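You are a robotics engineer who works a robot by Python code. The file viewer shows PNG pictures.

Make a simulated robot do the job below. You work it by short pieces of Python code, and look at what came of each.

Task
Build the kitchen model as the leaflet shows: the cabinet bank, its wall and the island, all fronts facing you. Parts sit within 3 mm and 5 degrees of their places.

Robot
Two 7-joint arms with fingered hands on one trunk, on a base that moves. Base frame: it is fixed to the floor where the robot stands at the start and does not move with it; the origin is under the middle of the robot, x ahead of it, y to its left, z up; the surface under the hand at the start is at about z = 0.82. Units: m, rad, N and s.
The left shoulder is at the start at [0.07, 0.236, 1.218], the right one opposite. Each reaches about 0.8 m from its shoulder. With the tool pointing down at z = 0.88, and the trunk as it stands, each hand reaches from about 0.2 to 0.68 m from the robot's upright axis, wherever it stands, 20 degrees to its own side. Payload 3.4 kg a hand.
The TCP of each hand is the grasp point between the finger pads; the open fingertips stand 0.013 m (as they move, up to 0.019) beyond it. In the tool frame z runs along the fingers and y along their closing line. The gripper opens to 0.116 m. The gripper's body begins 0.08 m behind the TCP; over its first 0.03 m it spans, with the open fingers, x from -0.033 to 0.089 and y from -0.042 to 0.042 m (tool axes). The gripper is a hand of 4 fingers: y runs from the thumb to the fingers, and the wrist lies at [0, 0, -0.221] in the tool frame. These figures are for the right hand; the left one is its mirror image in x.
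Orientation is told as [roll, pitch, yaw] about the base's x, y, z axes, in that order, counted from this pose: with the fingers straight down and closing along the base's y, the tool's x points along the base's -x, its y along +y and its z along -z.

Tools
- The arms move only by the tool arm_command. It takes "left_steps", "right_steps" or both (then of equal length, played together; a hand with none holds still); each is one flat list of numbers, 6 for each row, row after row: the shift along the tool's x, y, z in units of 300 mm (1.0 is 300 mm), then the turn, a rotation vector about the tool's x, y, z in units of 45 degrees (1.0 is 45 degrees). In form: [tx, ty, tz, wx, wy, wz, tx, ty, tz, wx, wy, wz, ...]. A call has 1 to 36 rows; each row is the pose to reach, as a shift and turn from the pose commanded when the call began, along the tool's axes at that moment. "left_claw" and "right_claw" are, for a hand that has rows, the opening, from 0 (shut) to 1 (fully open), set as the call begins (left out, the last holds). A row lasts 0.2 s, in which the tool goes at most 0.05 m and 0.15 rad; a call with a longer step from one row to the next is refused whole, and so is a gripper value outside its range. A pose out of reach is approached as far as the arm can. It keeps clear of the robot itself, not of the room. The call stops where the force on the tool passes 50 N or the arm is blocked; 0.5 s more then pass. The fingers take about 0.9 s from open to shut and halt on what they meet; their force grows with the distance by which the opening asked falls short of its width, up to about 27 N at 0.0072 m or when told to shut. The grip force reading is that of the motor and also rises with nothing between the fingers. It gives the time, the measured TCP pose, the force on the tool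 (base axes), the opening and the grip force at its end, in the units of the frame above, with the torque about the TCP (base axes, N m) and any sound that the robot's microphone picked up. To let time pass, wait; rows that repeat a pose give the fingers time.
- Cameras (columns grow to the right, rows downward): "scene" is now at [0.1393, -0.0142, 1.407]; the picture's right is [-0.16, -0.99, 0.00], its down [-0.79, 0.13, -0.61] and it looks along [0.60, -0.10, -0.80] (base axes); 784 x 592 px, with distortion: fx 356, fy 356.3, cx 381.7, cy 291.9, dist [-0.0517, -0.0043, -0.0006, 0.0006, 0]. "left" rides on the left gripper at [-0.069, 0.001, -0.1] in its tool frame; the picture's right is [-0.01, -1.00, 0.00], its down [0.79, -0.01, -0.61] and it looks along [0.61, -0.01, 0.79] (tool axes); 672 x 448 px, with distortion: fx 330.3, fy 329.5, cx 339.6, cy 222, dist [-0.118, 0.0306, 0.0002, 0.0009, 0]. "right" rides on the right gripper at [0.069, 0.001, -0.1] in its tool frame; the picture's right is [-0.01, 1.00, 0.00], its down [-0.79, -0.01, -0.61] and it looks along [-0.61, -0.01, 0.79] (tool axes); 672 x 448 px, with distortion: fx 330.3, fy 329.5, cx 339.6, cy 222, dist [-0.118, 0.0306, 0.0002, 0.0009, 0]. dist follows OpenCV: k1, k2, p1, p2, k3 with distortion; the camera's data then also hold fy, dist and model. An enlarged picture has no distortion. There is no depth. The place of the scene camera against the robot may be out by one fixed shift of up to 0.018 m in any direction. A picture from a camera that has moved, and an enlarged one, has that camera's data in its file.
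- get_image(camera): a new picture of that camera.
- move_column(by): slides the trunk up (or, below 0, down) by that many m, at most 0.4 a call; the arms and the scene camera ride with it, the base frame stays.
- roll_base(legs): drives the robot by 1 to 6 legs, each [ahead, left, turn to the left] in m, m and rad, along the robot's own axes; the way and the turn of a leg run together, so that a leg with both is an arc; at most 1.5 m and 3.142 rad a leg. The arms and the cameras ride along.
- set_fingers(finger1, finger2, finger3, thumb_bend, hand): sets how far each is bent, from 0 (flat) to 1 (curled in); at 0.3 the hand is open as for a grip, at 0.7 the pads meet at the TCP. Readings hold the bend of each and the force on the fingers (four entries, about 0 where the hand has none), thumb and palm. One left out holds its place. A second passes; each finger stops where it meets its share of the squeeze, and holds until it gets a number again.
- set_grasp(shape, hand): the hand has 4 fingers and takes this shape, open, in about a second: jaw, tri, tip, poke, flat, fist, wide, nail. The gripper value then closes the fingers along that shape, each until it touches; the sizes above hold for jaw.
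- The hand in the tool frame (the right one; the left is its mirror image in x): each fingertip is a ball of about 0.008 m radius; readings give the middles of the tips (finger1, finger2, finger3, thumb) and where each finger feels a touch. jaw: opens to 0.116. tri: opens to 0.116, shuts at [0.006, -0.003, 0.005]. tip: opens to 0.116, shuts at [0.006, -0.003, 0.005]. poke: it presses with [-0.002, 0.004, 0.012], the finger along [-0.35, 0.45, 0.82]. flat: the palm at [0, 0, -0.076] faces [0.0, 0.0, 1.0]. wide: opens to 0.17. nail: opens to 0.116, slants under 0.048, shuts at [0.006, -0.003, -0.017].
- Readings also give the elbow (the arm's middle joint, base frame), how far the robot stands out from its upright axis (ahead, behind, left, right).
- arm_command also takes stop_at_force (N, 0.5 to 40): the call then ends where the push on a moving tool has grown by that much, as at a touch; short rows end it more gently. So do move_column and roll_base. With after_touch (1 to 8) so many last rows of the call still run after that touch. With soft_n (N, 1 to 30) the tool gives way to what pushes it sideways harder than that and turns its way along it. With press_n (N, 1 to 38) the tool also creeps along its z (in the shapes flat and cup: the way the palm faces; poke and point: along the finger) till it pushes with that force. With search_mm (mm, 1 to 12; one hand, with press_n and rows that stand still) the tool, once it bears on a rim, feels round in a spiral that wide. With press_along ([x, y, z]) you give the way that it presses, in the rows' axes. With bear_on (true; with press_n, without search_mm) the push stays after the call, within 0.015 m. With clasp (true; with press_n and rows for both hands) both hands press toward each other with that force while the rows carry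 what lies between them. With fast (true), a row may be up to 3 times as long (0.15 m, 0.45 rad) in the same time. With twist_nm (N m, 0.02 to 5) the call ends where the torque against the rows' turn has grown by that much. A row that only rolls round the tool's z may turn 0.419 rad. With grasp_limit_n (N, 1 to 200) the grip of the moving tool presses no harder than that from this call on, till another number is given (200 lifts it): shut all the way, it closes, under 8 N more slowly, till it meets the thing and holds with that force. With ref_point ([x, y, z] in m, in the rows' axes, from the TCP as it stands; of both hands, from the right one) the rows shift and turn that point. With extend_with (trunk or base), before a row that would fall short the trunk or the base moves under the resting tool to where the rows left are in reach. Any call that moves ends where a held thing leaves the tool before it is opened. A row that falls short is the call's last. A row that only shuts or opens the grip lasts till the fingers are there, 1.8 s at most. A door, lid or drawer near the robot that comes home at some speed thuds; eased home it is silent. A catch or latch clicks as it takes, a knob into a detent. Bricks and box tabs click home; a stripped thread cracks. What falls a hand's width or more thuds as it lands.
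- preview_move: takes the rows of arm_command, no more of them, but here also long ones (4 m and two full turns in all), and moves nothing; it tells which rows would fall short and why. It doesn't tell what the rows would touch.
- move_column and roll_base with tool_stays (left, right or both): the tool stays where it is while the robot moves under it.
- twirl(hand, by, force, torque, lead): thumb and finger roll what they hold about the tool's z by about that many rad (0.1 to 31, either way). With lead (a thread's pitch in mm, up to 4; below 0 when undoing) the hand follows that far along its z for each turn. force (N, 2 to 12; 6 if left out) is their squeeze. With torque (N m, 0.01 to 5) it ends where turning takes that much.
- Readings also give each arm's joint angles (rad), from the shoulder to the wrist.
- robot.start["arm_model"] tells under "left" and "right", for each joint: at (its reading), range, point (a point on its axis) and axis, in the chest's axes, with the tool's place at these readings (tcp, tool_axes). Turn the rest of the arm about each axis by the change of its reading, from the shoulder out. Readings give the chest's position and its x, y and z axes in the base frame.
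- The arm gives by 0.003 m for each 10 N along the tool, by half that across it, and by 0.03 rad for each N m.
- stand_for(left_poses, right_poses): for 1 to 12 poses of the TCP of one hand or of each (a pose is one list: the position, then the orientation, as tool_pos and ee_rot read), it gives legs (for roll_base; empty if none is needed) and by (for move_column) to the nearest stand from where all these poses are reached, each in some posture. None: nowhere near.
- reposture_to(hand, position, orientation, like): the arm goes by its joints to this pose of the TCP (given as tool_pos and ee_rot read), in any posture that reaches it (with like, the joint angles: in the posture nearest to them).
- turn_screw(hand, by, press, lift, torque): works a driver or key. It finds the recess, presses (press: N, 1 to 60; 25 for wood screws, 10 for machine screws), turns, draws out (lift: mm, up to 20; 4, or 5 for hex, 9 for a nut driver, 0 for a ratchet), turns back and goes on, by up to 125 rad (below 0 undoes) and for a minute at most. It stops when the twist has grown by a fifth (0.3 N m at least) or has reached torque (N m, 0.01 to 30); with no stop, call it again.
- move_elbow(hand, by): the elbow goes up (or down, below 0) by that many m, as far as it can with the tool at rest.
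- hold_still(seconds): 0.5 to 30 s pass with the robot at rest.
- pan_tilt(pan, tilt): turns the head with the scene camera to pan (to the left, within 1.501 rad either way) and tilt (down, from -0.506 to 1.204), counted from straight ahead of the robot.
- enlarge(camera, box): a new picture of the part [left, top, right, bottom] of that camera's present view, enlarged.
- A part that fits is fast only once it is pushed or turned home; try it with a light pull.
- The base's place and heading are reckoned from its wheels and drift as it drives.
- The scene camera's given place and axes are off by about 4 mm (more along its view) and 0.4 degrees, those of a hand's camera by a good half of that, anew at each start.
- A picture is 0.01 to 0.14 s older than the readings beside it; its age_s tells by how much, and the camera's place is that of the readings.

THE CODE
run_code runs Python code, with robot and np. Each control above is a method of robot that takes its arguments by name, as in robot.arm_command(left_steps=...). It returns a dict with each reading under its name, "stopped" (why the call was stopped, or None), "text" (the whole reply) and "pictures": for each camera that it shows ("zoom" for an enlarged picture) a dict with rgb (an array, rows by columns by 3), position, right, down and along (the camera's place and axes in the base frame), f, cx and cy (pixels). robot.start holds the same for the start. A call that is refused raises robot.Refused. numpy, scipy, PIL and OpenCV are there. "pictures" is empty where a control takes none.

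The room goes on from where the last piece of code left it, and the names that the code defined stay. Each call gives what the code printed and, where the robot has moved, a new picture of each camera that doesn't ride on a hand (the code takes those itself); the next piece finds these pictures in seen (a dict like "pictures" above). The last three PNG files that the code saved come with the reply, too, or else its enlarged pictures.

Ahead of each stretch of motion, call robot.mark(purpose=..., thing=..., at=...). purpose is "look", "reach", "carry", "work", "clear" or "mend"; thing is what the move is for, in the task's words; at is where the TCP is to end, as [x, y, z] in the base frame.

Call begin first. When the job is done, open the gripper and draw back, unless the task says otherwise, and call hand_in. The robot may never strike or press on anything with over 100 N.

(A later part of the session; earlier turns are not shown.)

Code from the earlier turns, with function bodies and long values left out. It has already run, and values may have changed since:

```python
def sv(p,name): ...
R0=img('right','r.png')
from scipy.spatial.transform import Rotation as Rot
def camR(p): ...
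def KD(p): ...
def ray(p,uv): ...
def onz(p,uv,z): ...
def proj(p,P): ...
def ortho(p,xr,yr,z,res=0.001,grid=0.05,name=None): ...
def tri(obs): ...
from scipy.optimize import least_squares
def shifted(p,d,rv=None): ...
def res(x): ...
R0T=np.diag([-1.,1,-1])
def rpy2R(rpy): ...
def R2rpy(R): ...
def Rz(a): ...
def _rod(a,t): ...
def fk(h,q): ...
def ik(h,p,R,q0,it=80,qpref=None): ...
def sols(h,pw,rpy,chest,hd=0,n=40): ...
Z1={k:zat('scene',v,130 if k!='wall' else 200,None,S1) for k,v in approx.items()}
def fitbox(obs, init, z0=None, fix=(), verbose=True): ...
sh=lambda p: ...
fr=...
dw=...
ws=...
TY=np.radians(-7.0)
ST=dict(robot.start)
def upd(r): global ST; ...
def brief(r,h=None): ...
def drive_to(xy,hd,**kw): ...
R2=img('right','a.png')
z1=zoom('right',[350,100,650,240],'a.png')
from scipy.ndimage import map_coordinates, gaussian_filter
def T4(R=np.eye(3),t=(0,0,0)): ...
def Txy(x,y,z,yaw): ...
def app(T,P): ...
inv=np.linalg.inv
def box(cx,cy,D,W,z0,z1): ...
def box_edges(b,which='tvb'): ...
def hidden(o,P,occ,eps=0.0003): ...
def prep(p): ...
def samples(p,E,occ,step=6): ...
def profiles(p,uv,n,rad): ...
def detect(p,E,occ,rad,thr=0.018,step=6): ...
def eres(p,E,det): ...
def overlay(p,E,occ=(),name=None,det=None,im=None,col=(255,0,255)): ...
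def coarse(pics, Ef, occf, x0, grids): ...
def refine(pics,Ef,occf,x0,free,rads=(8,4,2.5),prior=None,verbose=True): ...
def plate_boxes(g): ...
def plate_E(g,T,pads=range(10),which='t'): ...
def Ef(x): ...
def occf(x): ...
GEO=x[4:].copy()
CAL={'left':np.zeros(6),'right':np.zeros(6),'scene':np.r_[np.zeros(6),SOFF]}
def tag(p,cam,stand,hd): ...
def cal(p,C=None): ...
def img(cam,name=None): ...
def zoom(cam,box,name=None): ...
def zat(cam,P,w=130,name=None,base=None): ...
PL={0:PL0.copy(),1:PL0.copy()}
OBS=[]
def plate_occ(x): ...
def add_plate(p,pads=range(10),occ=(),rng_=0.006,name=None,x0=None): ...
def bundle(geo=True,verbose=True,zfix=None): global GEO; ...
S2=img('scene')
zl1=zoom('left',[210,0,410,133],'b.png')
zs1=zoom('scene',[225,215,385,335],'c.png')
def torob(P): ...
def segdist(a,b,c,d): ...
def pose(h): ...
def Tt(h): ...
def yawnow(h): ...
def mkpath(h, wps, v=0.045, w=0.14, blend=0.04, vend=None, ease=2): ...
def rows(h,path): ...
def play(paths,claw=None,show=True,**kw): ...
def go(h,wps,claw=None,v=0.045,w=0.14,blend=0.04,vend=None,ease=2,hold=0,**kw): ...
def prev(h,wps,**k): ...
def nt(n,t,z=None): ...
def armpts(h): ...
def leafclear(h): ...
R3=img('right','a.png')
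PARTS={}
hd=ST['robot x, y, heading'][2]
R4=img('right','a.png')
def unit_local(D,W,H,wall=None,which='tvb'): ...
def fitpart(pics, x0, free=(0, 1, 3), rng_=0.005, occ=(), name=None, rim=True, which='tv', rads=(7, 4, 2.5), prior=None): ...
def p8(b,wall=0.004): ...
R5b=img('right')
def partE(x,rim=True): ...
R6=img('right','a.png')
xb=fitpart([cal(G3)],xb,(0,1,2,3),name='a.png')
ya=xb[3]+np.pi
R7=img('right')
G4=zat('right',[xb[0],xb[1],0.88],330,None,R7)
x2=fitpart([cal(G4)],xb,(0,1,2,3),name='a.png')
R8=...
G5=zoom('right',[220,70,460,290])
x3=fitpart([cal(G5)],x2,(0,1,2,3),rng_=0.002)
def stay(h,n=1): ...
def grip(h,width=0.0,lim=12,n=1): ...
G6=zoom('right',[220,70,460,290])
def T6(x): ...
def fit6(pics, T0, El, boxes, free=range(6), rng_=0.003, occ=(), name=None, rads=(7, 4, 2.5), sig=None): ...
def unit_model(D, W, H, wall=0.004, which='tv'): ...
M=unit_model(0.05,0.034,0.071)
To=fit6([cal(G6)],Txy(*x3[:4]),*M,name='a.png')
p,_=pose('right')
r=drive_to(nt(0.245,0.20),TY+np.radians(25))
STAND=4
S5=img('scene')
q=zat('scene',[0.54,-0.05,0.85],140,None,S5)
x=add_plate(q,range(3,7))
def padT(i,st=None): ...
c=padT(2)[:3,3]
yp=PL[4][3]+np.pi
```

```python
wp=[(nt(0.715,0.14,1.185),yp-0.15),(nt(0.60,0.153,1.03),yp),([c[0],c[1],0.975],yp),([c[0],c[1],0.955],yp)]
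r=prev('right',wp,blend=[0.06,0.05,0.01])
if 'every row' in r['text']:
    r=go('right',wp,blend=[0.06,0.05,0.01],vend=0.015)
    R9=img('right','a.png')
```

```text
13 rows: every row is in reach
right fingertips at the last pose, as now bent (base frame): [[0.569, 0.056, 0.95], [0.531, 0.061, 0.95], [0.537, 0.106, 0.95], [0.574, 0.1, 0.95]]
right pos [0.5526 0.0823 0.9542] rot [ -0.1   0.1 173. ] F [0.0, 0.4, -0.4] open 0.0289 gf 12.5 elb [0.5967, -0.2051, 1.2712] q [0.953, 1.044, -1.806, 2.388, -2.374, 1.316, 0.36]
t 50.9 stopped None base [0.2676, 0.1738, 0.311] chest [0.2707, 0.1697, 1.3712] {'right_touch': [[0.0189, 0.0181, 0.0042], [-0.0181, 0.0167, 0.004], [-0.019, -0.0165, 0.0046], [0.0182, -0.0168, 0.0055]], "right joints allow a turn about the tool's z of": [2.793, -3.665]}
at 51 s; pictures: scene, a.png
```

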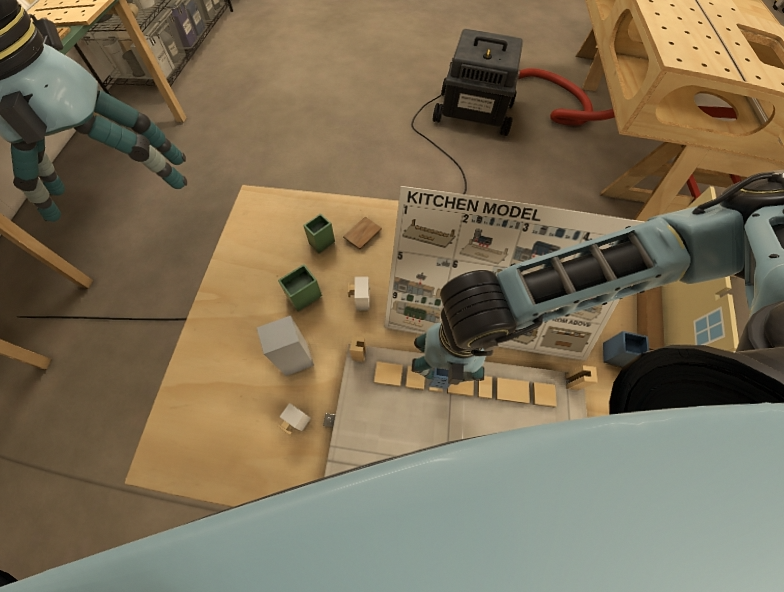

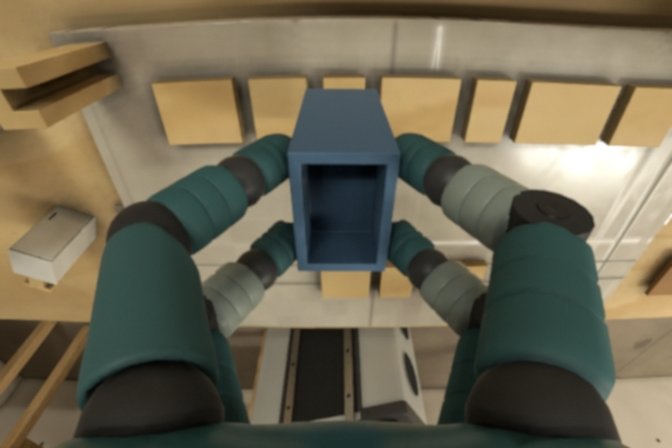

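```python
Th=inv(Tt('right'))  # placeholder
HELD={'right':np.array([[1,0.016,0,0.0005],[0.016,-1,0.02,0.0027],[0,-0.02,-1,-0.0086],[0,0,0,1]])}
u_,s_,vt_=np.linalg.svd(HELD['right'][:3,:3]);HELD['right'][:3,:3]=u_@vt_
Tw=Tt('right')@HELD['right'];occ=[(Tw,M[1][0])]
qa=zoom('right',[130,40,390,213]);qb=zoom('right',[370,40,670,240])
add_plate(qa,[0,1,2],occ,name='a.png');add_plate(qb,[3,4,5,6],occ,name='b.png')
bundle()
G7=zoom('right',[220,70,460,290])
To=fit6([cal(G7)],Tw,*unit_model(0.05,0.034,0.072,which='tvb'),name='c.png')
print(inv(Tt('right'))@To)
```

```text
right 4 d [ 2.6079 -5.8641 -0.1642 -2.3737] n 193 med 0.24
right 4 d [ 2.4058 -5.8196 -1.5379 -2.0092] n 309 med 0.21
left [ 2.1  0.2 -2.  -3.2  5.3  1.7]
right [-1.8  0.3  1.8  0.8  3.1  0.4]
scene [ -0.3  -2.5   7.    1.9   1.9   2.9   0.6  -5.1 -13.8]
sd [0.9 1.2 1.3 1.2 1.4 1.7 0.6 1.1 1.2 2.3 1.6 1.6 2.7 2.6 4.1 1.  1.4 1.6 2.6 2.9 4.1 1.5]
0 [ 0.5448  0.0273  0.8518 -0.1304]
1 [ 0.5451  0.026   0.8518 -0.1286]
2 [ 0.5475  0.0259  0.8518 -0.128 ]
4 [ 0.5472  0.0267  0.8518 -0.1275]
[ 146.5   94.    54.3    8.2  -37.9  -90.4 -150.8   52.     5.5  -46.4   50.4   34.5   24.6   47.5   24.6   60.3   40.5   43.4   29.6   54.3   40.4
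 -156.9]
[0.18, 0.22, 0.18, 0.21, 0.17, 0.19, 0.15, 0.14, 0.21, 0.22, 0.09, 0.1, 0.1, 0.21, 0.19]
  n [274] med|r| 0.28 px
  fit6 d(mm) [0.62 2.93 0.52] rot(deg) [-0.99  0.39 -0.12]
[[ 0.9998  0.018   0.007   0.0012]
 [ 0.0179 -0.9998  0.0029 -0.0002]
 [ 0.007  -0.0027 -1.     -0.0092]
 [ 0.      0.      0.      1.    ]]
at 51 s; pictures: a.png, b.png, c.png
```

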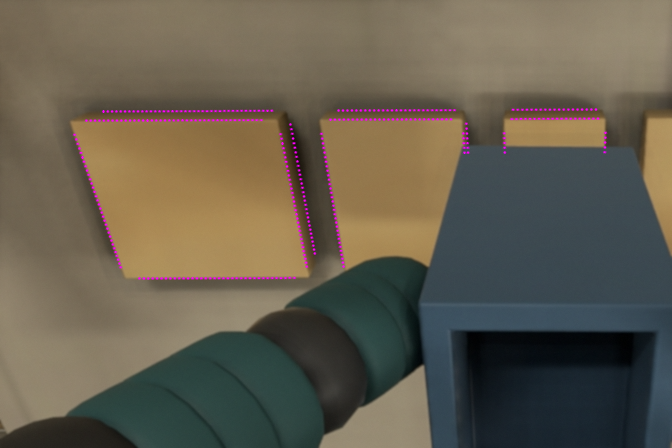

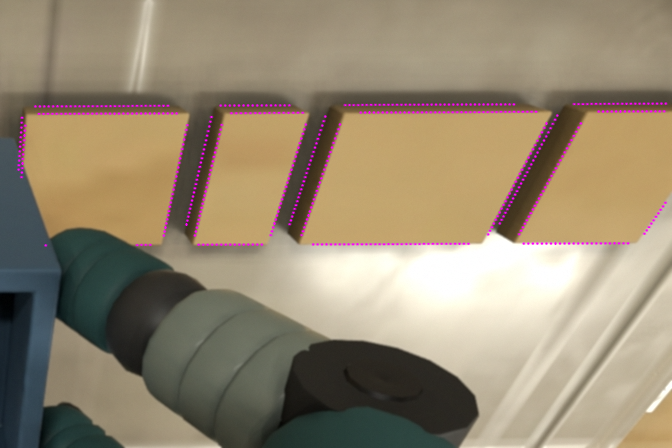

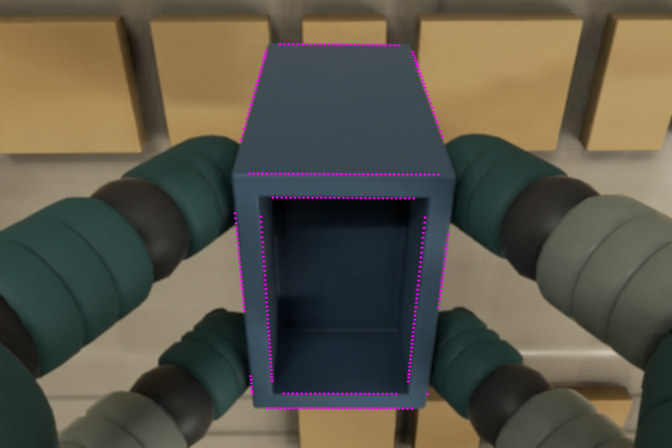

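```python
GEO[22]=0.008
HELD['right']=inv(Tt('right'))@To
def fitplate(pics,pads,occ=(),x0=None,free=(0,1,3),rng_=0.002,name=None):
    x0=PL[STAND] if x0 is None else x0;pads=list(pads)
    Ef=lambda x:plate_E(GEO,Txy(*x[:4]),pads,'t');oc=lambda x:plate_occ(x)+list(occ);x=x0.copy()
    if rng_:
        g=np.arange(-rng_,rng_+1e-6,0.0004);x=coarse(pics,lambda x:plate_E(GEO,Txy(*x[:4]),pads,'tb'),oc,x0,{0:g,1:g})
    x=refine(pics,Ef,oc,x,free,rads=(5,3,2),prior=lambda xx:np.array([(xx[2]-x0[2])/0.002,(xx[3]-x0[3])/0.003]))
    print('  plate d(mm,mrad)',((x-x0)*1000).round(2))
    if name: overlay(pics[0],Ef(x),oc(x),name)
    return x
def wp_of(h,T,near=None):
    R=T[:3,:3];y=R2rpy(R)[2];y0=yawnow(h) if near is None else near
    y+=2*np.pi*np.round((y0-y)/(2*np.pi))
    return (T[:3,3].copy(),y,Rot.from_matrix(R@R0T.T@Rz(-y)).as_rotvec())
def slot(pl,i,dz=0,dx=0,dy=0): return Txy(*pl)@T4(t=(dx+(0 if i<7 else GEO[21]),GEO[i]+dy,dz))
def report(Tobj,Tslot,H):
    Rr=inv(Tslot)@Tobj;b=app(Rr,[0,0,-H])
    print('  bottom vs slot (mm)',(b*1000).round(2),'top',(Rr[:3,3]*1000).round(2),'rot',np.degrees(Rot.from_matrix(Rr[:3,:3]).as_rotvec()).round(2))
pl=fitplate([cal(qa),cal(qb)],range(7),[(To,M[1][0])])
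H=0.072
report(To,slot(pl,2),H)
w=wp_of('right',slot(pl,2,H+0.005)@inv(HELD['right']));print(w)
r=go('right',[w],v=0.02)
R10=img('right');S6=img('scene')
qa=zoom('right',[60,40,340,227]);qb=zoom('right',[340,40,660,253]);G8=zoom('right',[220,70,460,290])
Tw=Tt('right')@HELD['right'];M=unit_model(0.05,0.034,0.072,which='tvb')
To=fit6([cal(G8)],Tw,*M,rng_=0.001,name='a.png')
pl2=fitplate([cal(qa),cal(qb)],range(7),[(To,M[1][0])],x0=pl,name='b.png')
report(To,slot(pl2,2),H)
qs=zat('scene',slot(pl,2)[:3,3],90,None,S6)
overlay(cal(qs),np.r_[app(To,M[0]),plate_E(GEO,Txy(*pl2),range(5))],[(To,M[1][0])],'c.png');
```

```text
n [202, 308] med|r| 0.20 px
  plate d(mm,mrad) [-0.    0.    0.   -0.16]
  bottom vs slot (mm) [-0.91  1.96 39.6 ] top [ -0.55   1.68 111.6 ] rot [ 0.22  0.29 -0.74]
(array([0.553 , 0.0805, 0.9196]), np.float64(3.0318747277288267), array([-0.0036, -0.0066, -0.    ]))
right pos [0.5529 0.0799 0.9195] rot [  0.1   0.4 173.5] F [-1.7, 0.1, -0.1] open 0.0291 gf 12.3 elb [0.5959, -0.1958, 1.259] q [0.894, 1.002, -1.838, 2.285, -2.447, 1.25, 0.349]
t 51.9 stopped None base [0.2676, 0.1738, 0.311] chest [0.2707, 0.1697, 1.3712] {'right_touch': [[0.0191, 0.0179, 0.0036], [-0.0182, 0.0166, 0.0045], [-0.0191, -0.0169, 0.0042], [0.0179, -0.0156, 0.0052]], "right joints allow a turn about the tool's z of": [3.316, -3.665]}
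  n [274] med|r| 0.33 px
  fit6 d(mm) [-0.21  1.27 -1.33] rot(deg) [ 0.12 -0.19 -0.09]
  n [78, 217] med|r| 0.34 px
  plate d(mm,mrad) [-0.03  1.74  0.   -2.22]
  bottom vs slot (mm) [ 0.17 -0.8   3.58] top [-0.07 -1.09 75.58] rot [ 0.23 -0.19 -0.13]
at 52 s; pictures: scene, a.png, b.png, c.png
```

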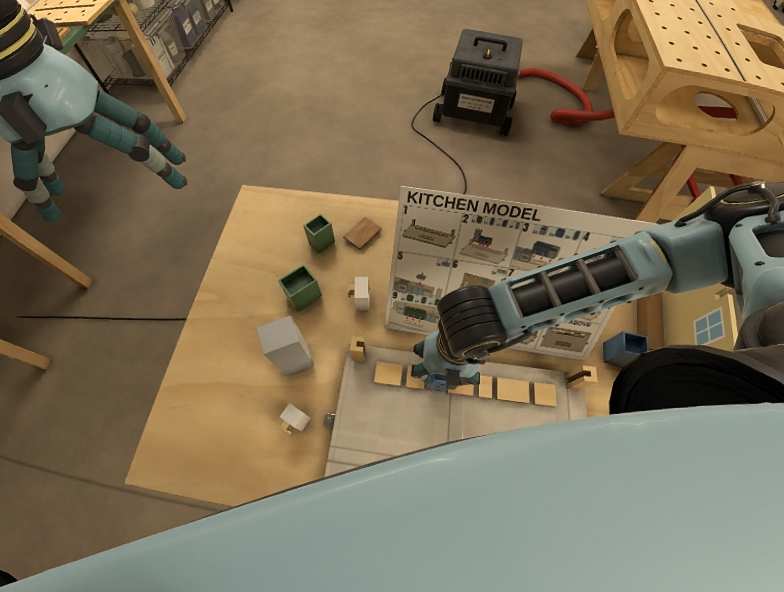

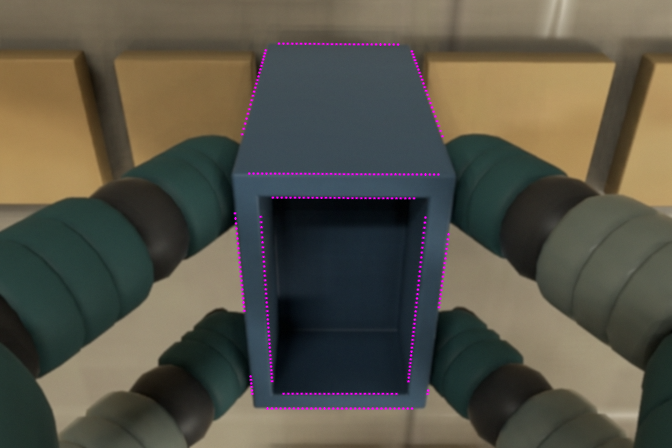

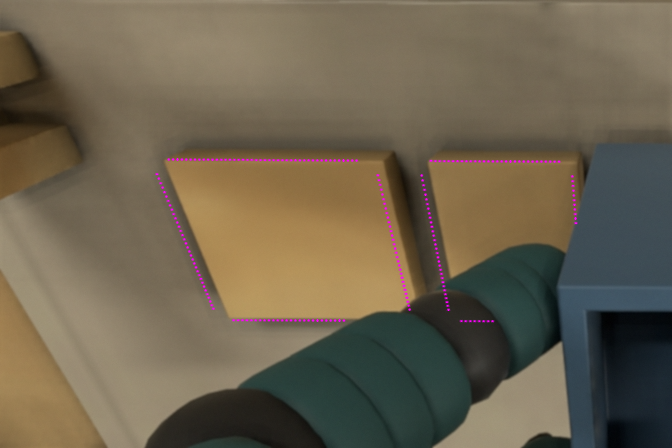

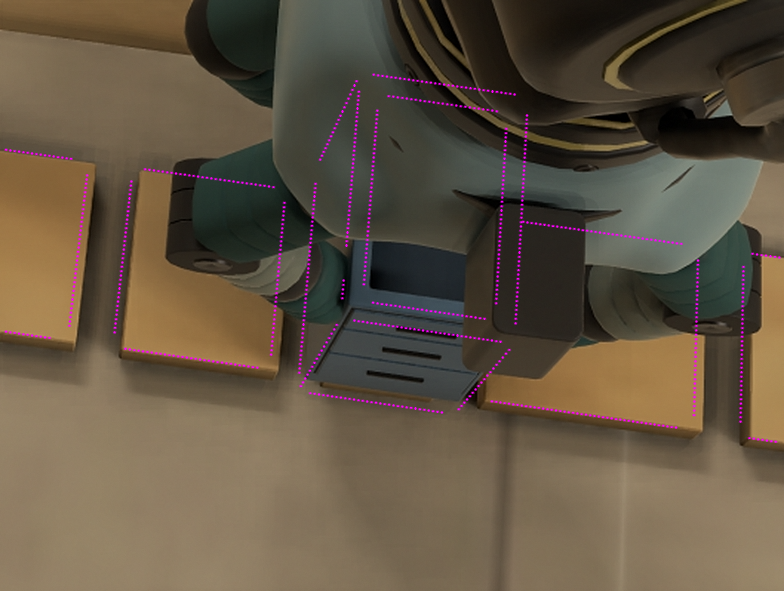

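```python
def profiles(p,uv,n,rad):
    off=np.arange(-rad-1,rad+1.01,0.5);t=np.c_[n[:,1],-n[:,0]];acc=0
    if p.get('mode')=='pad':
        if 'rb' not in p: a=p['rgb'].astype(np.float32);p['rb']=gaussian_filter((a[...,0]-a[...,2])/100.,1.0)[None]
        g=p['rb']
    else: g=p['g']
    for k in (-2,0,2):
        q=uv[:,None,:]+n[:,None,:]*off[None,:,None]+t[:,None,:]*k
        acc=acc+np.stack([map_coordinates(c,[q[...,1],q[...,0]],order=1,mode='nearest') for c in g],-1)/3
    d=(acc[:,4:]-acc[:,:-4])/2
    G=np.maximum(-d[...,0],0) if p.get('mode')=='pad' else np.linalg.norm(d,axis=-1)
    return off[2:-2],G
def padmode(p): q=dict(prep(p));q['mode']='pad';return q
def fitplate(pics,pads,occ=(),x0=None,free=(0,1,3),rng_=0.003,name=None,verbose=True,sz=0.002):
    x0=PL[STAND] if x0 is None else x0;pads=list(pads);pics=[padmode(p) for p in pics]
    Ef=lambda x:plate_E(GEO,Txy(*x[:4]),pads,'t');oc=lambda x:plate_occ(x)+list(occ);x=x0.copy()
    if rng_:
        g=np.arange(-rng_,rng_+1e-6,0.0005);x=coarse(pics,Ef,oc,x0,{0:g,1:g,**({2:np.arange(-0.004,0.0041,0.001)} if 2 in free else {})})
    x=refine(pics,Ef,oc,x,free,rads=(8,4,2.5),prior=lambda xx:np.array([(xx[2]-x0[2])/sz,(xx[3]-x0[3])/0.003]),verbose=verbose)
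    if verbose: print('  plate d(mm,mrad)',((x-x0)*1000).round(2))
    if name: overlay(pics[0],Ef(x),oc(x),name)
    return x
def add_plate(p,pads=range(10),occ=(),rng_=0.006,name=None,x0=None):
    pc=padmode(cal(p));pads=list(pads);x0=PL[p['stand']] if x0 is None else x0
    x=fitplate([pc],pads,occ,x0,(0,1,2,3),rng_,name,False)
    E=plate_E(GEO,Txy(*x),pads);det=detect(pc,E,plate_occ(x)+list(occ),2.5)
    OBS.append((p,pads,det))
    print(p['cam'],p['stand'],'d',((x-x0)*1000).round(2),'n',len(det[0]),'med %.2f'%np.median(np.abs(eres(pc,E,det))))
    return x
_get=robot.get_image
def img(cam,name=None):
    r=robot.get_image(camera=cam);upd({k:v for k,v in r.items() if k in ST and k not in('text','stopped')})
    p=r['pictures'][cam];tag(p,cam,STAND,ST['robot x, y, heading'][2])
    if cam!='scene':p['tool']=Tt(cam)
    if name: sv(p,name)
    return p
rr=robot.get_image(camera='right');print([k for k in rr],rr.get('right_tool_pos'),rr.get('right_ee_rot'))
for p in (R0,R2,R3,R4,R5b,R6,R7,R8,R9,R10): print(p['position'],end=' ')
print()
Tc=lambda p:T4(camR(p),p['position'])
print(inv(T4(rpy2R([0.002,0.002,0.0]),[0.4424,-0.244,1.1214]))@Tc(R0));print(inv(Tt('right'))@Tc(R10))
occ=[(To,M[1][0])]
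add_plate(qa,[0,1],occ,name='a.png');add_plate(qb,[3,4,5],occ,name='b.png');
```

```text
['stopped', 'text', 'taken', 'pictures'] None None
[ 0.3749 -0.2417  1.2222] [ 0.6146 -0.2884  1.3215] [0.703  0.0698 1.3871] [0.9576 0.088  1.096 ] [0.9593 0.0889 0.9866] [0.9908 0.0805 1.1101] [1.0278 0.0794 1.0219] [1.0297 0.0786 0.9874] [0.6221 0.0725 1.0551] [0.6217 0.0724 1.0194] 
[[-0.0075 -0.7944 -0.6073  0.0677]
 [ 1.     -0.0052 -0.0055  0.0025]
 [ 0.0012 -0.6073  0.7944 -0.1007]
 [ 0.      0.      0.      1.    ]]
[[-0.0123 -0.7953 -0.6062  0.0699]
 [ 0.9999 -0.01   -0.0072 -0.0002]
 [-0.0004 -0.6062  0.7953 -0.0994]
 [ 0.      0.      0.      1.    ]]
right 4 d [-0.36  0.46 -2.2   0.82] n 159 med 0.13
right 4 d [-0.76  0.57 -2.12 -1.66] n 242 med 0.18
at 52 s; pictures: a.png, b.png
```

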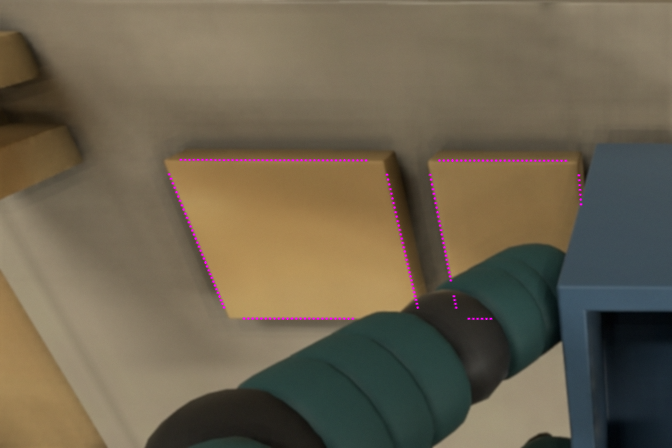

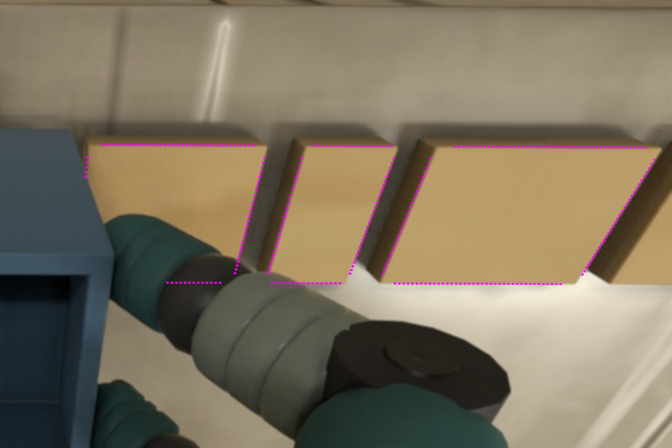

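```python
def img(cam,name=None):
    p=robot.get_image(camera=cam)['pictures'][cam];tag(p,cam,STAND,ST['robot x, y, heading'][2])
    if name: sv(p,name)
    return p
def bundle(geo=True,zfix=None):
    global GEO
    stands=sorted({p['stand'] for p,_,_ in OBS});key=lambda p:(p['cam'],tuple(np.round(p['position'],4)))
    groups=sorted({key(p) for p,_,_ in OBS});gi={k:i for i,k in enumerate(groups)};ns=len(stands);ng=len(groups)
    x0=np.r_[CAL['left'],CAL['right'],CAL['scene'],PL[0][2],np.concatenate([PL[s][[0,1,3]] for s in stands]),np.zeros(6*ng),GEO[:22] if geo else []]
    o=22+3*ns
    def un(x):
        C={'left':x[:6],'right':x[6:12],'scene':x[12:21]}
        P={s:np.array([x[22+3*i],x[23+3*i],x[21],x[24+3*i]]) for i,s in enumerate(stands)}
        g=GEO.copy()
        if geo:g[:22]=x[o+6*ng:]
        return C,P,x[o:o+6*ng].reshape(-1,6),g
    sig=np.r_[[0.0015]*3,[0.003]*3,[0.0015]*3,[0.003]*3,[0.003,0.003,0.005],[0.005]*3,[0.01]*3]
    def f(x):
        C,P,N,g=un(x);r=[];EE={s:plate_E(g,Txy(*P[s])).reshape(10,4,2,3) for s in stands}
        for p,pads,det in OBS:
            n=N[gi[key(p)]]
            e=eres(shifted(cal(p,C),n[:3],n[3:]),EE[p['stand']][pads].reshape(-1,2,3),det)
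            e=np.sign(e)*np.sqrt(np.log1p((e/0.7)**2))*0.7
            r.append(e/0.4*np.sqrt(20/max(len(e),20)))
        r.append(x[:21]/sig);r.append((N/np.array([0.0007]*3+[0.0015]*3)).ravel())
        if geo:r.append([(g[:7].mean()-GEO[:7].mean())/1e-4,(g[0]-g[6]-SPAN)/2e-5])
        if zfix is not None:r.append([(x[21]-zfix)/0.0005])
        return np.concatenate(r)
    s=least_squares(f,x0,x_scale=1e-3,max_nfev=12)
    C,P,N,g=un(s.x);CAL.update(C);PL.update(P);GEO=g
    for k in C:print(k,(C[k]*1000).round(1))
    for k in P:print(k,P[k])
    print((GEO[:22]*1000).round(1),'noise rms',(np.sqrt((N**2).mean(0))*1000).round(2),'cost',s.cost)
SPAN=0.3016
GEO[:22]*=SPAN/(GEO[0]-GEO[6])
bundle()
To=fit6([cal(G8)],To,*M,rng_=0.002)
pl2=fitplate([cal(qa),cal(qb)],range(7),[(To,M[1][0])],free=(0,1,2,3),name='a.png')
report(To,slot(pl2,2),H)
pls=fitplate([cal(qs)],[0,1,3,4],[(To,M[1][0])],free=(0,1,3))
Ts=Txy(*pls)@inv(Txy(*pl2))@To
overlay(cal(qs),np.r_[app(Ts,M[0]),plate_E(GEO,Txy(*pls),range(5))],[(Ts,M[1][0])],'c.png');
```

```text
left [-0.8  0.6 -3.5 -0.6  2.   0.5]
right [-2.2 -1.1  2.8 -1.1  3.7 -0.3]
scene [ -1.4  -1.2   3.3   0.5   2.8   1.9   0.7  -3.3 -12.3]
0 [ 0.5464  0.0299  0.8462 -0.1284]
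1 [ 0.543   0.0292  0.8462 -0.1278]
2 [ 0.5457  0.027   0.8462 -0.1272]
4 [ 0.5458  0.0264  0.8462 -0.1275]
[ 148.6   95.3   55.1    8.4  -38.4  -91.7 -153.    53.     5.8  -46.9   51.1   35.    25.    48.2   25.1   61.3   41.    44.1   30.    55.1   41.
 -159.2] noise rms [0.21 0.24 0.59 0.47 0.53 0.63] cost 73.21073435231975
  n [274] med|r| 0.34 px
  fit6 d(mm) [ 0.32  0.3  -1.51] rot(deg) [-0.    0.11  0.05]
  n [158, 270] med|r| 0.16 px
  plate d(mm,mrad) [-0.17  0.39 -0.59 -1.25]
  bottom vs slot (mm) [1.73 0.51 8.2 ] top [ 1.63  0.24 80.2 ] rot [ 0.22 -0.08 -0.14]
  n [213] med|r| 0.21 px
  plate d(mm,mrad) [-1.02  0.03  0.    0.75]
at 52 s; pictures: a.png, c.png
```

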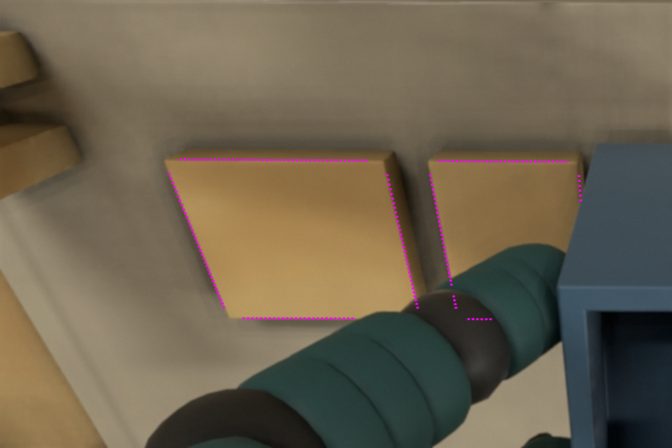

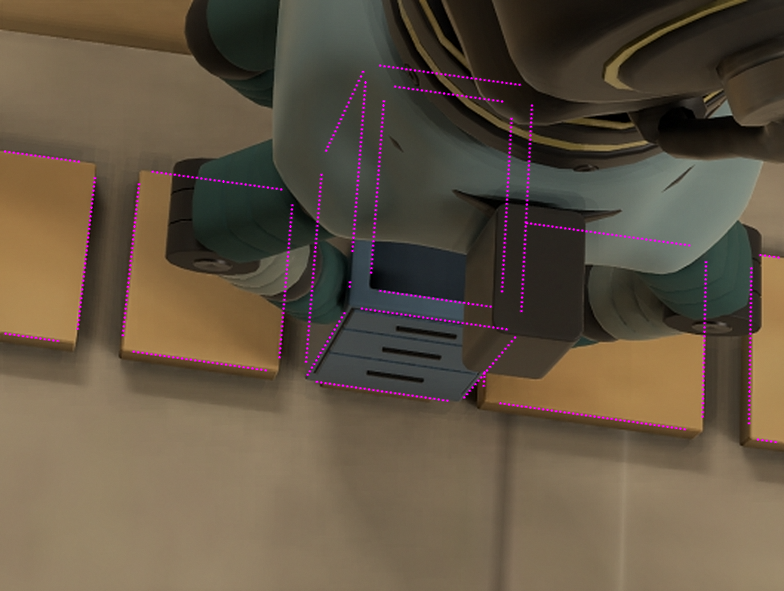

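```python
def target(h,Tobj,Tdes): return Tdes@inv(Tobj)@Tt(h)
def seat(h,Tobj,Tslot,H,z1=0.003,z2=-0.0095,step=0.002,force=3,pre=(),**kw):
    # Tslot: slot frame (z=0 at entry level); rows: align at z1, then straight down to z2
    P=[]
    for d in list(pre)+[(0,0,z1)]:
        T=target(h,Tobj,Tslot@T4(t=(d[0],d[1],H+d[2])));P.append((T[:3,3],T[:3,:3]))
    P.append(P[-1])
    n=int(np.ceil((z1-z2)/step))
    for z in np.linspace(z1,z2,n+1)[1:]:
        T=target(h,Tobj,Tslot@T4(t=(0,0,H+z)));P.append((T[:3,3],T[:3,:3]))
    z0=ST[h+'_tool_pos'][2];need=z0-P[-1][0][2]
    r=play({h:P},stop_at_force=force,**kw)
    print('sank %.1f of %.1f mm'%((z0-r[h+'_tool_pos'][2])*1000,need*1000));return r
HELD['right']=inv(Tt('right'))@To
r=seat('right',To,slot(pl2,2),H)
qa=zoom('right',[60,40,340,227]);qb=zoom('right',[340,40,660,253]);G8=zoom('right',[220,70,460,290])
To=fit6([cal(G8)],Tt('right')@HELD['right'],*M,rng_=0.002,name='a.png')
pl2=fitplate([cal(qa),cal(qb)],range(7),[(To,M[1][0])],free=(0,1,2,3),name='b.png')
report(To,slot(pl2,2),H)
qs=zat('scene',slot(pl,2)[:3,3],90,'c.png')
```

```text
right pos [0.5509 0.0815 0.9031] rot [  0.5   0.3 173.4] F [-0.7, 0.6, 1.9] open 0.0291 gf 12.6 elb [0.5967, -0.1928, 1.2497] q [0.866, 0.972, -1.847, 2.234, -2.475, 1.229, 0.354]
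t 54.7 stopped stopped in row 9 (right hand): the force on the tool changed by as much as was asked; the commanded pose now lies on the row's line, as far along as the tool got base [0.2676, 0.1738, 0.311] chest [0.2705, 0.1697, 1.3711] {'right_touch': [[0.0191, 0.0179, 0.004], [-0.0179, 0.0169, 0.0044], [-0.0189, -0.0164, 0.0042], [0.0175, -0.0155, 0.0054]], "right joints allow a turn about the tool's z of": [3.316, -3.665], 'stopped in row 9 (right hand)': "the force on the tool changed by as much as was asked; the commanded pose now lies on the row's line, as far along as the tool got"}
sank 16.4 of 17.7 mm
  n [270] med|r| 0.24 px
  fit6 d(mm) [-0.69 -2.38  2.46] rot(deg) [ 0.19 -0.1   0.28]
  n [165, 240] med|r| 0.13 px
  plate d(mm,mrad) [-1.59  0.24  2.29 -0.17]
  bottom vs slot (mm) [ 0.35 -0.48 -8.62] top [ 0.19 -0.42 63.38] rot [-0.05 -0.13 -0.04]
at 55 s; pictures: scene, a.png, b.png, c.png
```

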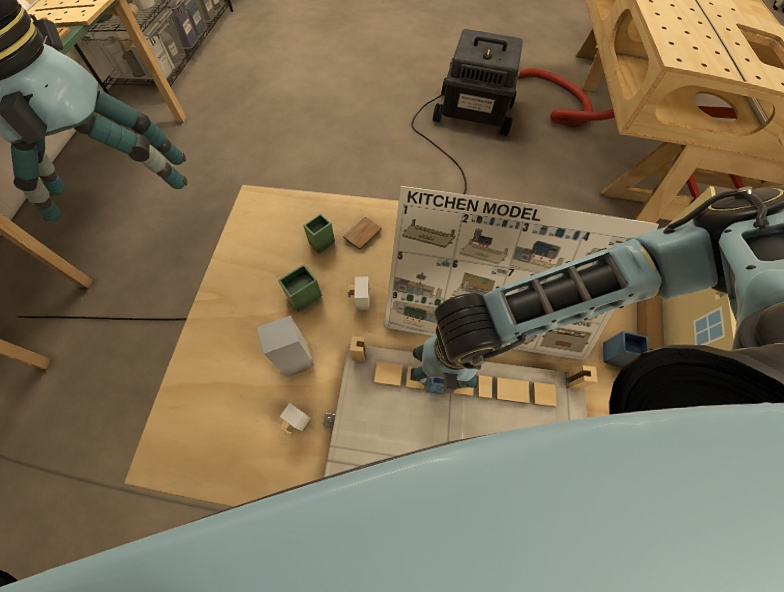

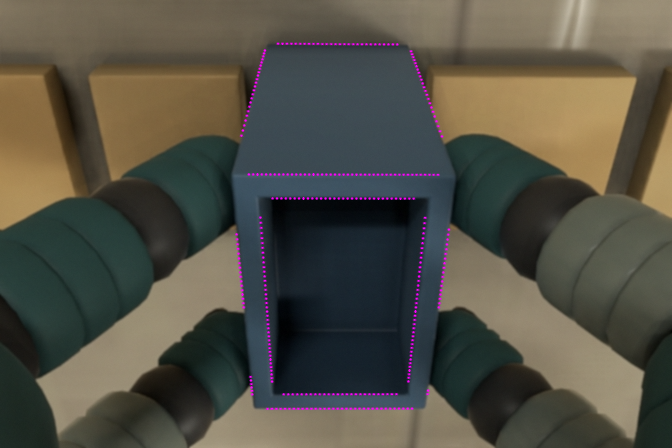

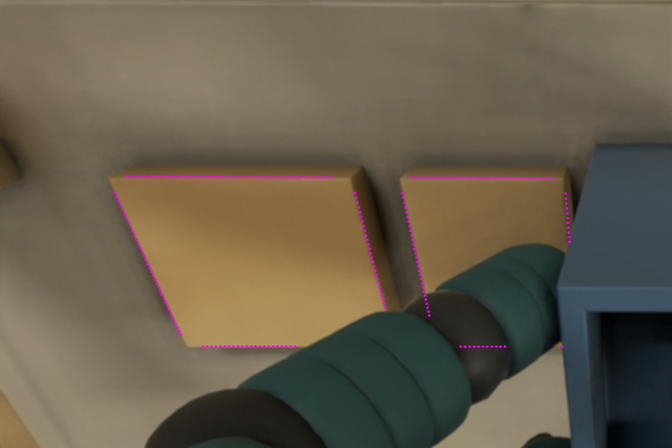

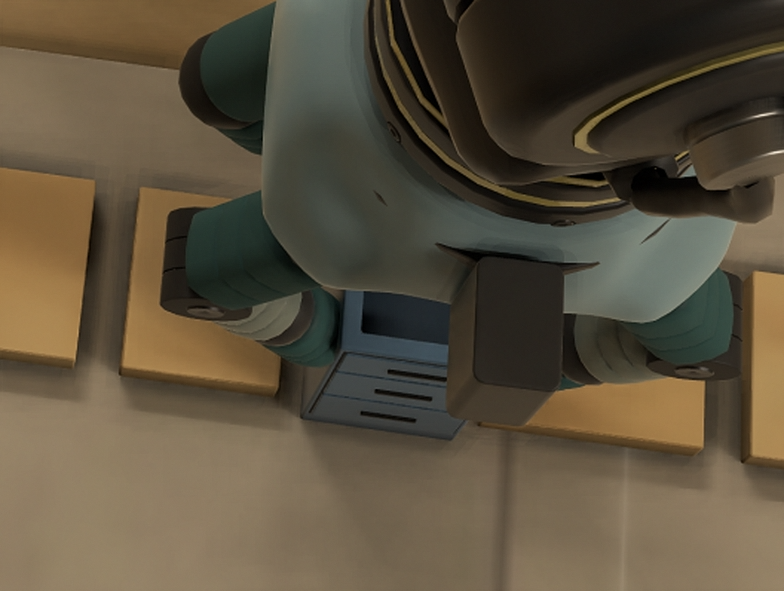

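```python
WORLD={}
def put(name,T,model,use=True): WORLD[name]=dict(T=T,E=model[0],B=model[1],use=use)
put('drB',inv(Txy(*pl2))@To,unit_model(0.05,0.034,0.072,which='t'))
def world_occ(pl,skip=()): return [(Txy(*pl)@o['T'],b) for k,o in WORLD.items() if k not in skip for b in o['B']]
def refineT(terms,x0,free,rads=(8,4,2.5),prior=None,verbose=True):
    x=np.array(x0,float);free=list(free)
    for rad in rads:
        dets=[detect(p,Ef(x),oc(x),rad) for p,Ef,oc in terms]
        def f(v):
            xx=x.copy();xx[free]=v
            r=[eres(p,Ef(xx),d) for (p,Ef,oc),d in zip(terms,dets)]
            if prior is not None: r.append(prior(xx))
            return np.concatenate(r)
        s=least_squares(f,x[free],loss='cauchy',f_scale=max(0.6,rad/4),x_scale=1e-3);x[free]=s.x
    if verbose: print('  n',[len(d[0]) for d in dets],'med',[round(float(np.median(np.abs(eres(p,Ef(x),d)))),2) if len(d[0]) else None for (p,Ef,oc),d in zip(terms,dets)])
    return x
def coarseT(terms,x0,grids):
    import itertools
    keys=list(grids);D=np.array(list(itertools.product(*[grids[k] for k in keys])));S=np.zeros(len(D))
    for p,Ef,oc in terms:
        idx,ss,uv,n=samples(p,Ef(x0),oc(x0),8)
        if len(idx)==0: continue
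        J=[]
        for k in keys:
            x=np.array(x0,float);x[k]+=1e-4;J.append(eres(p,Ef(x),(idx,ss,uv,n))/1e-4)
        O=D@np.array(J);rad=int(min(np.abs(O).max()+3,160))
        off,G=profiles(p,uv,n,rad);G=gaussian_filter(np.minimum(G,0.08),(0,3))
        j=np.clip(np.round((O-off[0])/0.5).astype(int),0,len(off)-1)
        S+=G[np.arange(len(idx))[None,:],j].sum(1)
    x=np.array(x0,float);x[keys]+=D[S.argmax()];return x
def fitrig(pics,occ=(),x0=None,free=(0,1,2,3),rng_=0.004,name=None,refs=None,sz=0.001,pads=range(10)):
    x0=(PL[STAND] if x0 is None else x0).copy();pads=list(pads)
    oc=lambda x:plate_occ(x)+world_occ(x)+list(occ)
    Ep=lambda x:plate_E(GEO,Txy(*x),pads,'t');terms=[(padmode(p),Ep,oc) for p in pics]
    ks=[k for k,o in WORLD.items() if (o['use'] if refs is None else k in refs)]
    if ks:
        EL=np.concatenate([app(WORLD[k]['T'],WORLD[k]['E']) for k in ks]);Ew=lambda x:app(Txy(*x),EL)
        terms+=[(p,Ew,oc) for p in pics]
    x=x0
    if rng_:
        g=np.arange(-rng_,rng_+1e-6,0.0005);x=coarseT(terms,x0,{0:g,1:g,**({2:np.arange(-0.002,0.0021,0.001)} if 2 in free else {})})
    x=refineT(terms,x,free,prior=lambda xx:np.array([(xx[2]-x0[2])/sz,(xx[3]-x0[3])/0.003]))
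    print('  rig d(mm,mrad)',((x-x0)*1000).round(2))
    if name:
        for nm,p in zip(name if isinstance(name,list) else [name],pics): overlay(p,np.r_[Ep(x),Ew(x)] if ks else Ep(x),oc(x),nm)
    return x
S6=img('scene')
qd=zat('scene',[0.63,-0.26,0.88],130,'a.png',S6)
qe=zat('scene',[0.74,-0.25,1.08],130,'b.png',S6)
sv(Z1['blue'],'c.png')
```

```text
at 55 s; pictures: a.png, b.png, c.png
```

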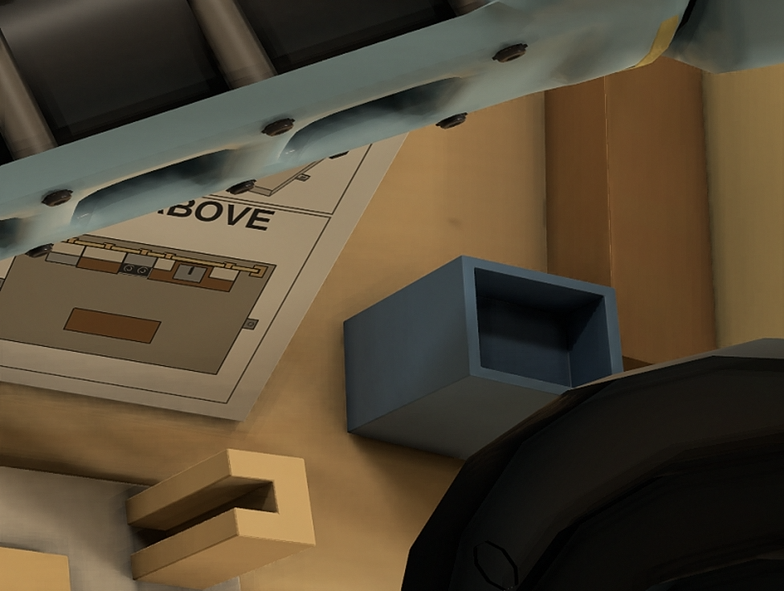

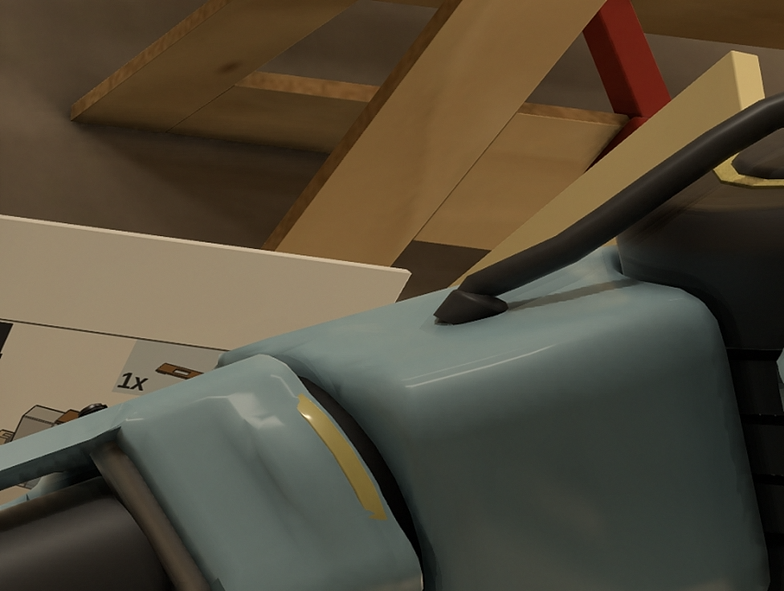

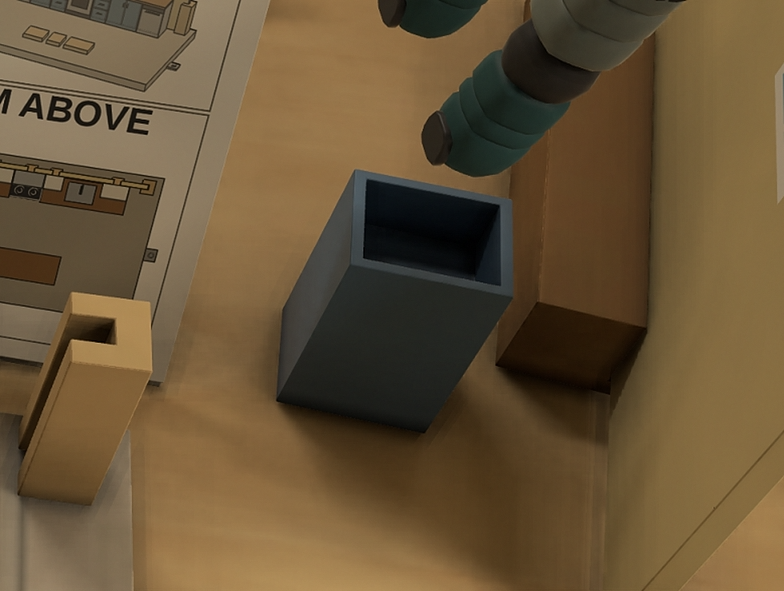

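```python
ZT=0.82
def cv(p,to=None):
    to=STAND if to is None else to;q=cal(p)
    if p['stand']!=to:
        X=Txy(*PL[to])@inv(Txy(*PL[p['stand']]));q['position']=app(X,q['position'])
        for k in('right','down','along'):q[k]=X[:3,:3]@q[k]
    return q
LB2,e=tri([(cv(qd),(243,421)),(cv(Z1['blue']),(161,381))]);print(LB2,e)
LT2,e=tri([(cv(qe),(411,274)),(cv(z1),(110,231)),(cv(S2),(521.5,260))]);print(LT2,e)
LT1,e=tri([(cv(zl1),(96,70)),(cv(zs1),(120.5,134))]);print(LT1,e)
LB1=LB2+LT1-LT2
xd=fitpart([cv(qd),cv(Z1['blue'])],[0.615,-0.294,0.892,np.radians(76.8),0.05,0.044,0.072,0.004],(0,1,2,3,4,5,6),which='tvb',name='a.png')
def hand_spheres(h,opening):
    S=[];yt=opening/2+0.008;yk=0.049+(opening-0.05)*0.06
    for sx in(-1,1):
        for sy in(-1,1):
            pts=np.array([[0.019*sx,yt*sy,0.005],[0.019*sx,(0.68*yt+0.32*yk)*sy,-0.015],[0.019*sx,yk*sy,-0.049],[0.019*sx,0.028*sy,-0.085]]);rs=[0.008,0.009,0.012,0.012]
            for i in range(3):
                for s in np.linspace(0,1,5):S.append([*(pts[i]*(1-s)+pts[i+1]*s),rs[i]*(1-s)+rs[i+1]*s])
    m=1 if h=='right' else -1
    for z in(-0.095,-0.115):
        for x in(-0.015,0.015):
            for y in(-0.025,0,0.025):S.append([x,y,z,0.018])
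    for y in(-0.012,0,0.012):S.append([0.073*m,y,-0.108,0.018])
    S.append([0.05*m,0,-0.115,0.018]);S.append([-0.04*m,0,-0.11,0.016]);S.append([-0.04*m,0,-0.09,0.014])
    for z in(-0.14,-0.16,-0.18):S.append([0,0,z,0.04])
    S.append([0,0,-0.221,0.058])
    return np.array(S)
def boxdist(P,T,b):
    q=app(inv(T),P);d=np.maximum(b[0]-q,q-b[1]);return np.linalg.norm(np.maximum(d,0),axis=1)+np.minimum(d.max(1),0)
def leafbox():
    u=LT1-LT2;W=np.linalg.norm(u);u=u/W;v=LT2-LB2;v=v-u*(v@u);L=np.linalg.norm(v);v/=L
    return T4(np.c_[np.cross(u,v),u,v],LB2),(np.array([0,0,0.]),np.array([0.004,W,L]))
def clearance(h,T,opening,obst):
    S=hand_spheres(h,opening);P=app(T,S[:,:3]);return {k:round(float((boxdist(P,*o)-S[:,3]).min())*1000,1) for k,o in obst.items()}
WALL0=(Txy(0.706,-0.421,0.82,np.radians(-107.1)),box(0,0,0.008,0.42,0,0.192))
def Ttool(p,yaw,pitch=0): return T4(Rz(yaw)@R0T@Rot.from_euler('y',pitch).as_matrix(),p)
for pit in(0,-8,8,15,-15):
    print(pit,[clearance('right',Ttool([xd[0],xd[1],z],xd[3]+np.pi/2,np.radians(pit)),0.066,{'leaf':leafbox(),'wall':WALL0}) for z in(0.884,0.91,0.94)])
```

```text
[ 0.5966 -0.2317  0.8285] [0.00011033828135070802, 0.00011033828135082687]
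[ 0.7464 -0.2576  1.0861] [0.000954534989803066, 0.00039918801798253476, 0.0012246190670438392]
[0.8138 0.1583 1.0874] [0.0002993741917606328, 0.0002993741917607055]
  n [190, 186] med|r| 0.51 px
xy 0.6110 -0.2981 top 0.8941 yaw 77.16 D 0.0496 W 0.0439 H 0.0718 wall 0.0040
0 [{'leaf': 6.7, 'wall': 22.3}, {'leaf': 13.2, 'wall': 22.3}, {'leaf': 19.2, 'wall': 22.3}]
-8 [{'leaf': 3.6, 'wall': 22.8}, {'leaf': 10.9, 'wall': 22.8}, {'leaf': 18.8, 'wall': 22.8}]
8 [{'leaf': 8.9, 'wall': 21.8}, {'leaf': 14.1, 'wall': 21.8}, {'leaf': 19.7, 'wall': 21.8}]
15 [{'leaf': 10.3, 'wall': 21.4}, {'leaf': 14.6, 'wall': 21.4}, {'leaf': 20.3, 'wall': 21.4}]
-15 [{'leaf': 3.1, 'wall': 23.3}, {'leaf': 7.3, 'wall': 23.3}, {'leaf': 18.5, 'wall': 23.3}]
at 55 s; pictures: a.png
```

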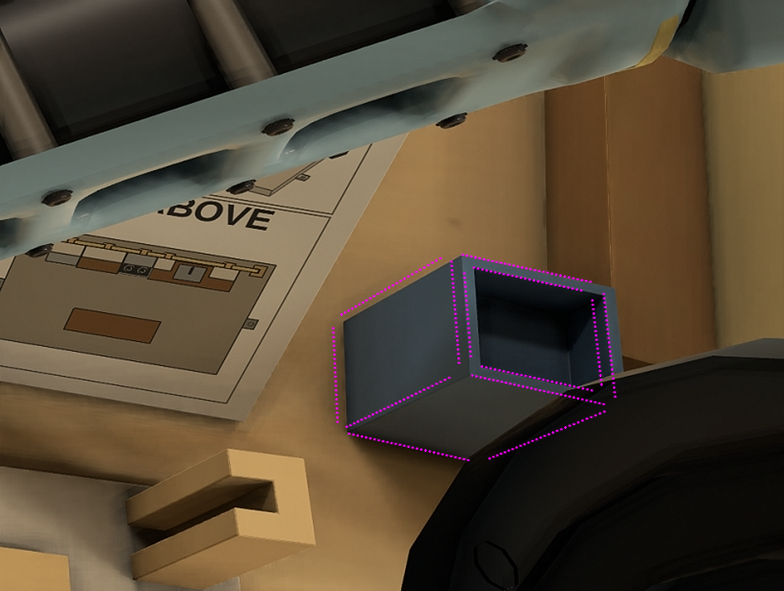

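```python
LOOSE={'door':(Txy(xd[0],xd[1],0.82,xd[3]),box(0,0,0.05,0.044,0,0.072))}
for k,v in {'fridge':fr,'dw':dw,'w_small':ws,'hood':hd if hasattr(hd,'__len__') else None,**{k:v for k,v in PARTS.items() if k!='drB'}}.items():
    if v is not None: LOOSE[k]=(Txy(v[0],v[1],0.82,v[2]),box(0,0,v[3],v[4],0,v[5]))
LOOSE['hood']=(Txy(0.281,-0.475,0.82,np.radians(89)),box(0,0,0.028,0.056,0,0.044))
LOOSE['w_big']=(Txy(0.56,-0.525,0.82,np.radians(75)),box(0,0,0.05,0.08,0,0.06))
LOOSE['wall']=WALL0
def obstacles(skip=()):
    o={'leaf':leafbox(),**LOOSE};pl=PL[STAND]
    for s,nm in((1,'postL'),(-1,'postR')):o[nm]=(Txy(*pl),box(0.030,s*0.208,0.028,0.024,-0.008,0.062))
    o['plate']=(Txy(*pl),box(-0.09,0,0.29,0.47,-0.026,-0.008));o['table']=(np.eye(4),box(0.6,0,3,3,0.7,0.82))
    for k,w in WORLD.items():
        for i,b in enumerate(w['B']):o[k+(str(i) if i else '')]=(Txy(*pl)@w['T'],b)
    return {k:v for k,v in o.items() if k not in skip}
def check(h,path,opening,held=None,skip=(),lim=30):
    ob=obstacles(skip);best={};p0=[pose(h)]+list(path);S=hand_spheres(h,opening)
    if held is not None:
        Th,B=held;ex=[]
        for lo,hi in B:
            g=np.array(np.meshgrid(*[np.linspace(lo[i],hi[i],max(2,int((hi[i]-lo[i])/0.015)+1)) for i in range(3)])).reshape(3,-1).T;ex.append(app(Th,g))
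        ex=np.concatenate(ex)
    for i in range(len(path)):
        for s in(0.33,0.67,1):
            p=p0[i][0]*(1-s)+p0[i+1][0]*s;R=p0[i][1]@Rot.from_rotvec(s*Rot.from_matrix(p0[i][1].T@p0[i+1][1]).as_rotvec()).as_matrix();T=T4(R,p)
            for tagk,P,rad in [('hand',app(T,S[:,:3]),S[:,3])]+([('held',app(T,ex),0)] if held is not None else []):
                for k,o in ob.items():
                    d=(boxdist(P,*o)-rad).min()*1000;kk=tagk+'-'+k
                    if d<best.get(kk,(lim,0))[0]:best[kk]=(round(float(d),1),i)
    print('  clearances',best);return best
def pv(h,path):
    r=robot.preview_move(**{h+'_steps':rows(h,path)});t=r['text'].split('\n')[0];print('  %d rows:'%len(path),t);return 'every row' in t
p,R=pose('right');yd=xd[3]+np.pi/2
path=stay('right',2)+mkpath('right',[([p[0],p[1],0.975],None),([0.565,-0.27,0.975],yd),([xd[0],xd[1],0.955],yd),([xd[0],xd[1],0.925],yd)],blend=[0.03,0.05,0.015],vend=0.015)
check('right',path,0.064)
if pv('right',path):
    robot.mark(purpose="clear",thing="blue drawer cabinet",at=[p[0],p[1],0.97])
    play({'right':stay('right',1)},{'right':0.064},show=False)
    robot.mark(purpose="reach",thing="blue door cabinet",at=[xd[0],xd[1],0.886])
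    path=mkpath('right',[([p[0],p[1],0.975],None),([0.565,-0.27,0.975],yd),([xd[0],xd[1],0.955],yd),([xd[0],xd[1],0.925],yd)],blend=[0.03,0.05,0.015],vend=0.015)
    r=play({'right':path})
    R11=img('right','a.png');G9=zat('right',[xd[0],xd[1],0.88],300,None,R11)
    x2=fitpart([cal(G9)],[xd[0],xd[1],0.892,xd[3],0.05,0.044,0.072,0.004],(0,1,2,3),name='b.png')
```

```text
clearances {'hand-drB': (14.2, 0), 'hand-wall': (22.4, 16), 'hand-leaf': (16.9, 17), 'hand-door': (23.8, 17)}
  18 rows: right hand would fall short: row 6, 7, 8 (row 6: joint 4 at its end (1 is at the shoulder); short by 0.022 m and 0.0 rad; another posture of the arm reaches the last pose; with extend_with the robot looks for a place from which the rows are in reach)
at 55 s; pictures: scene
```

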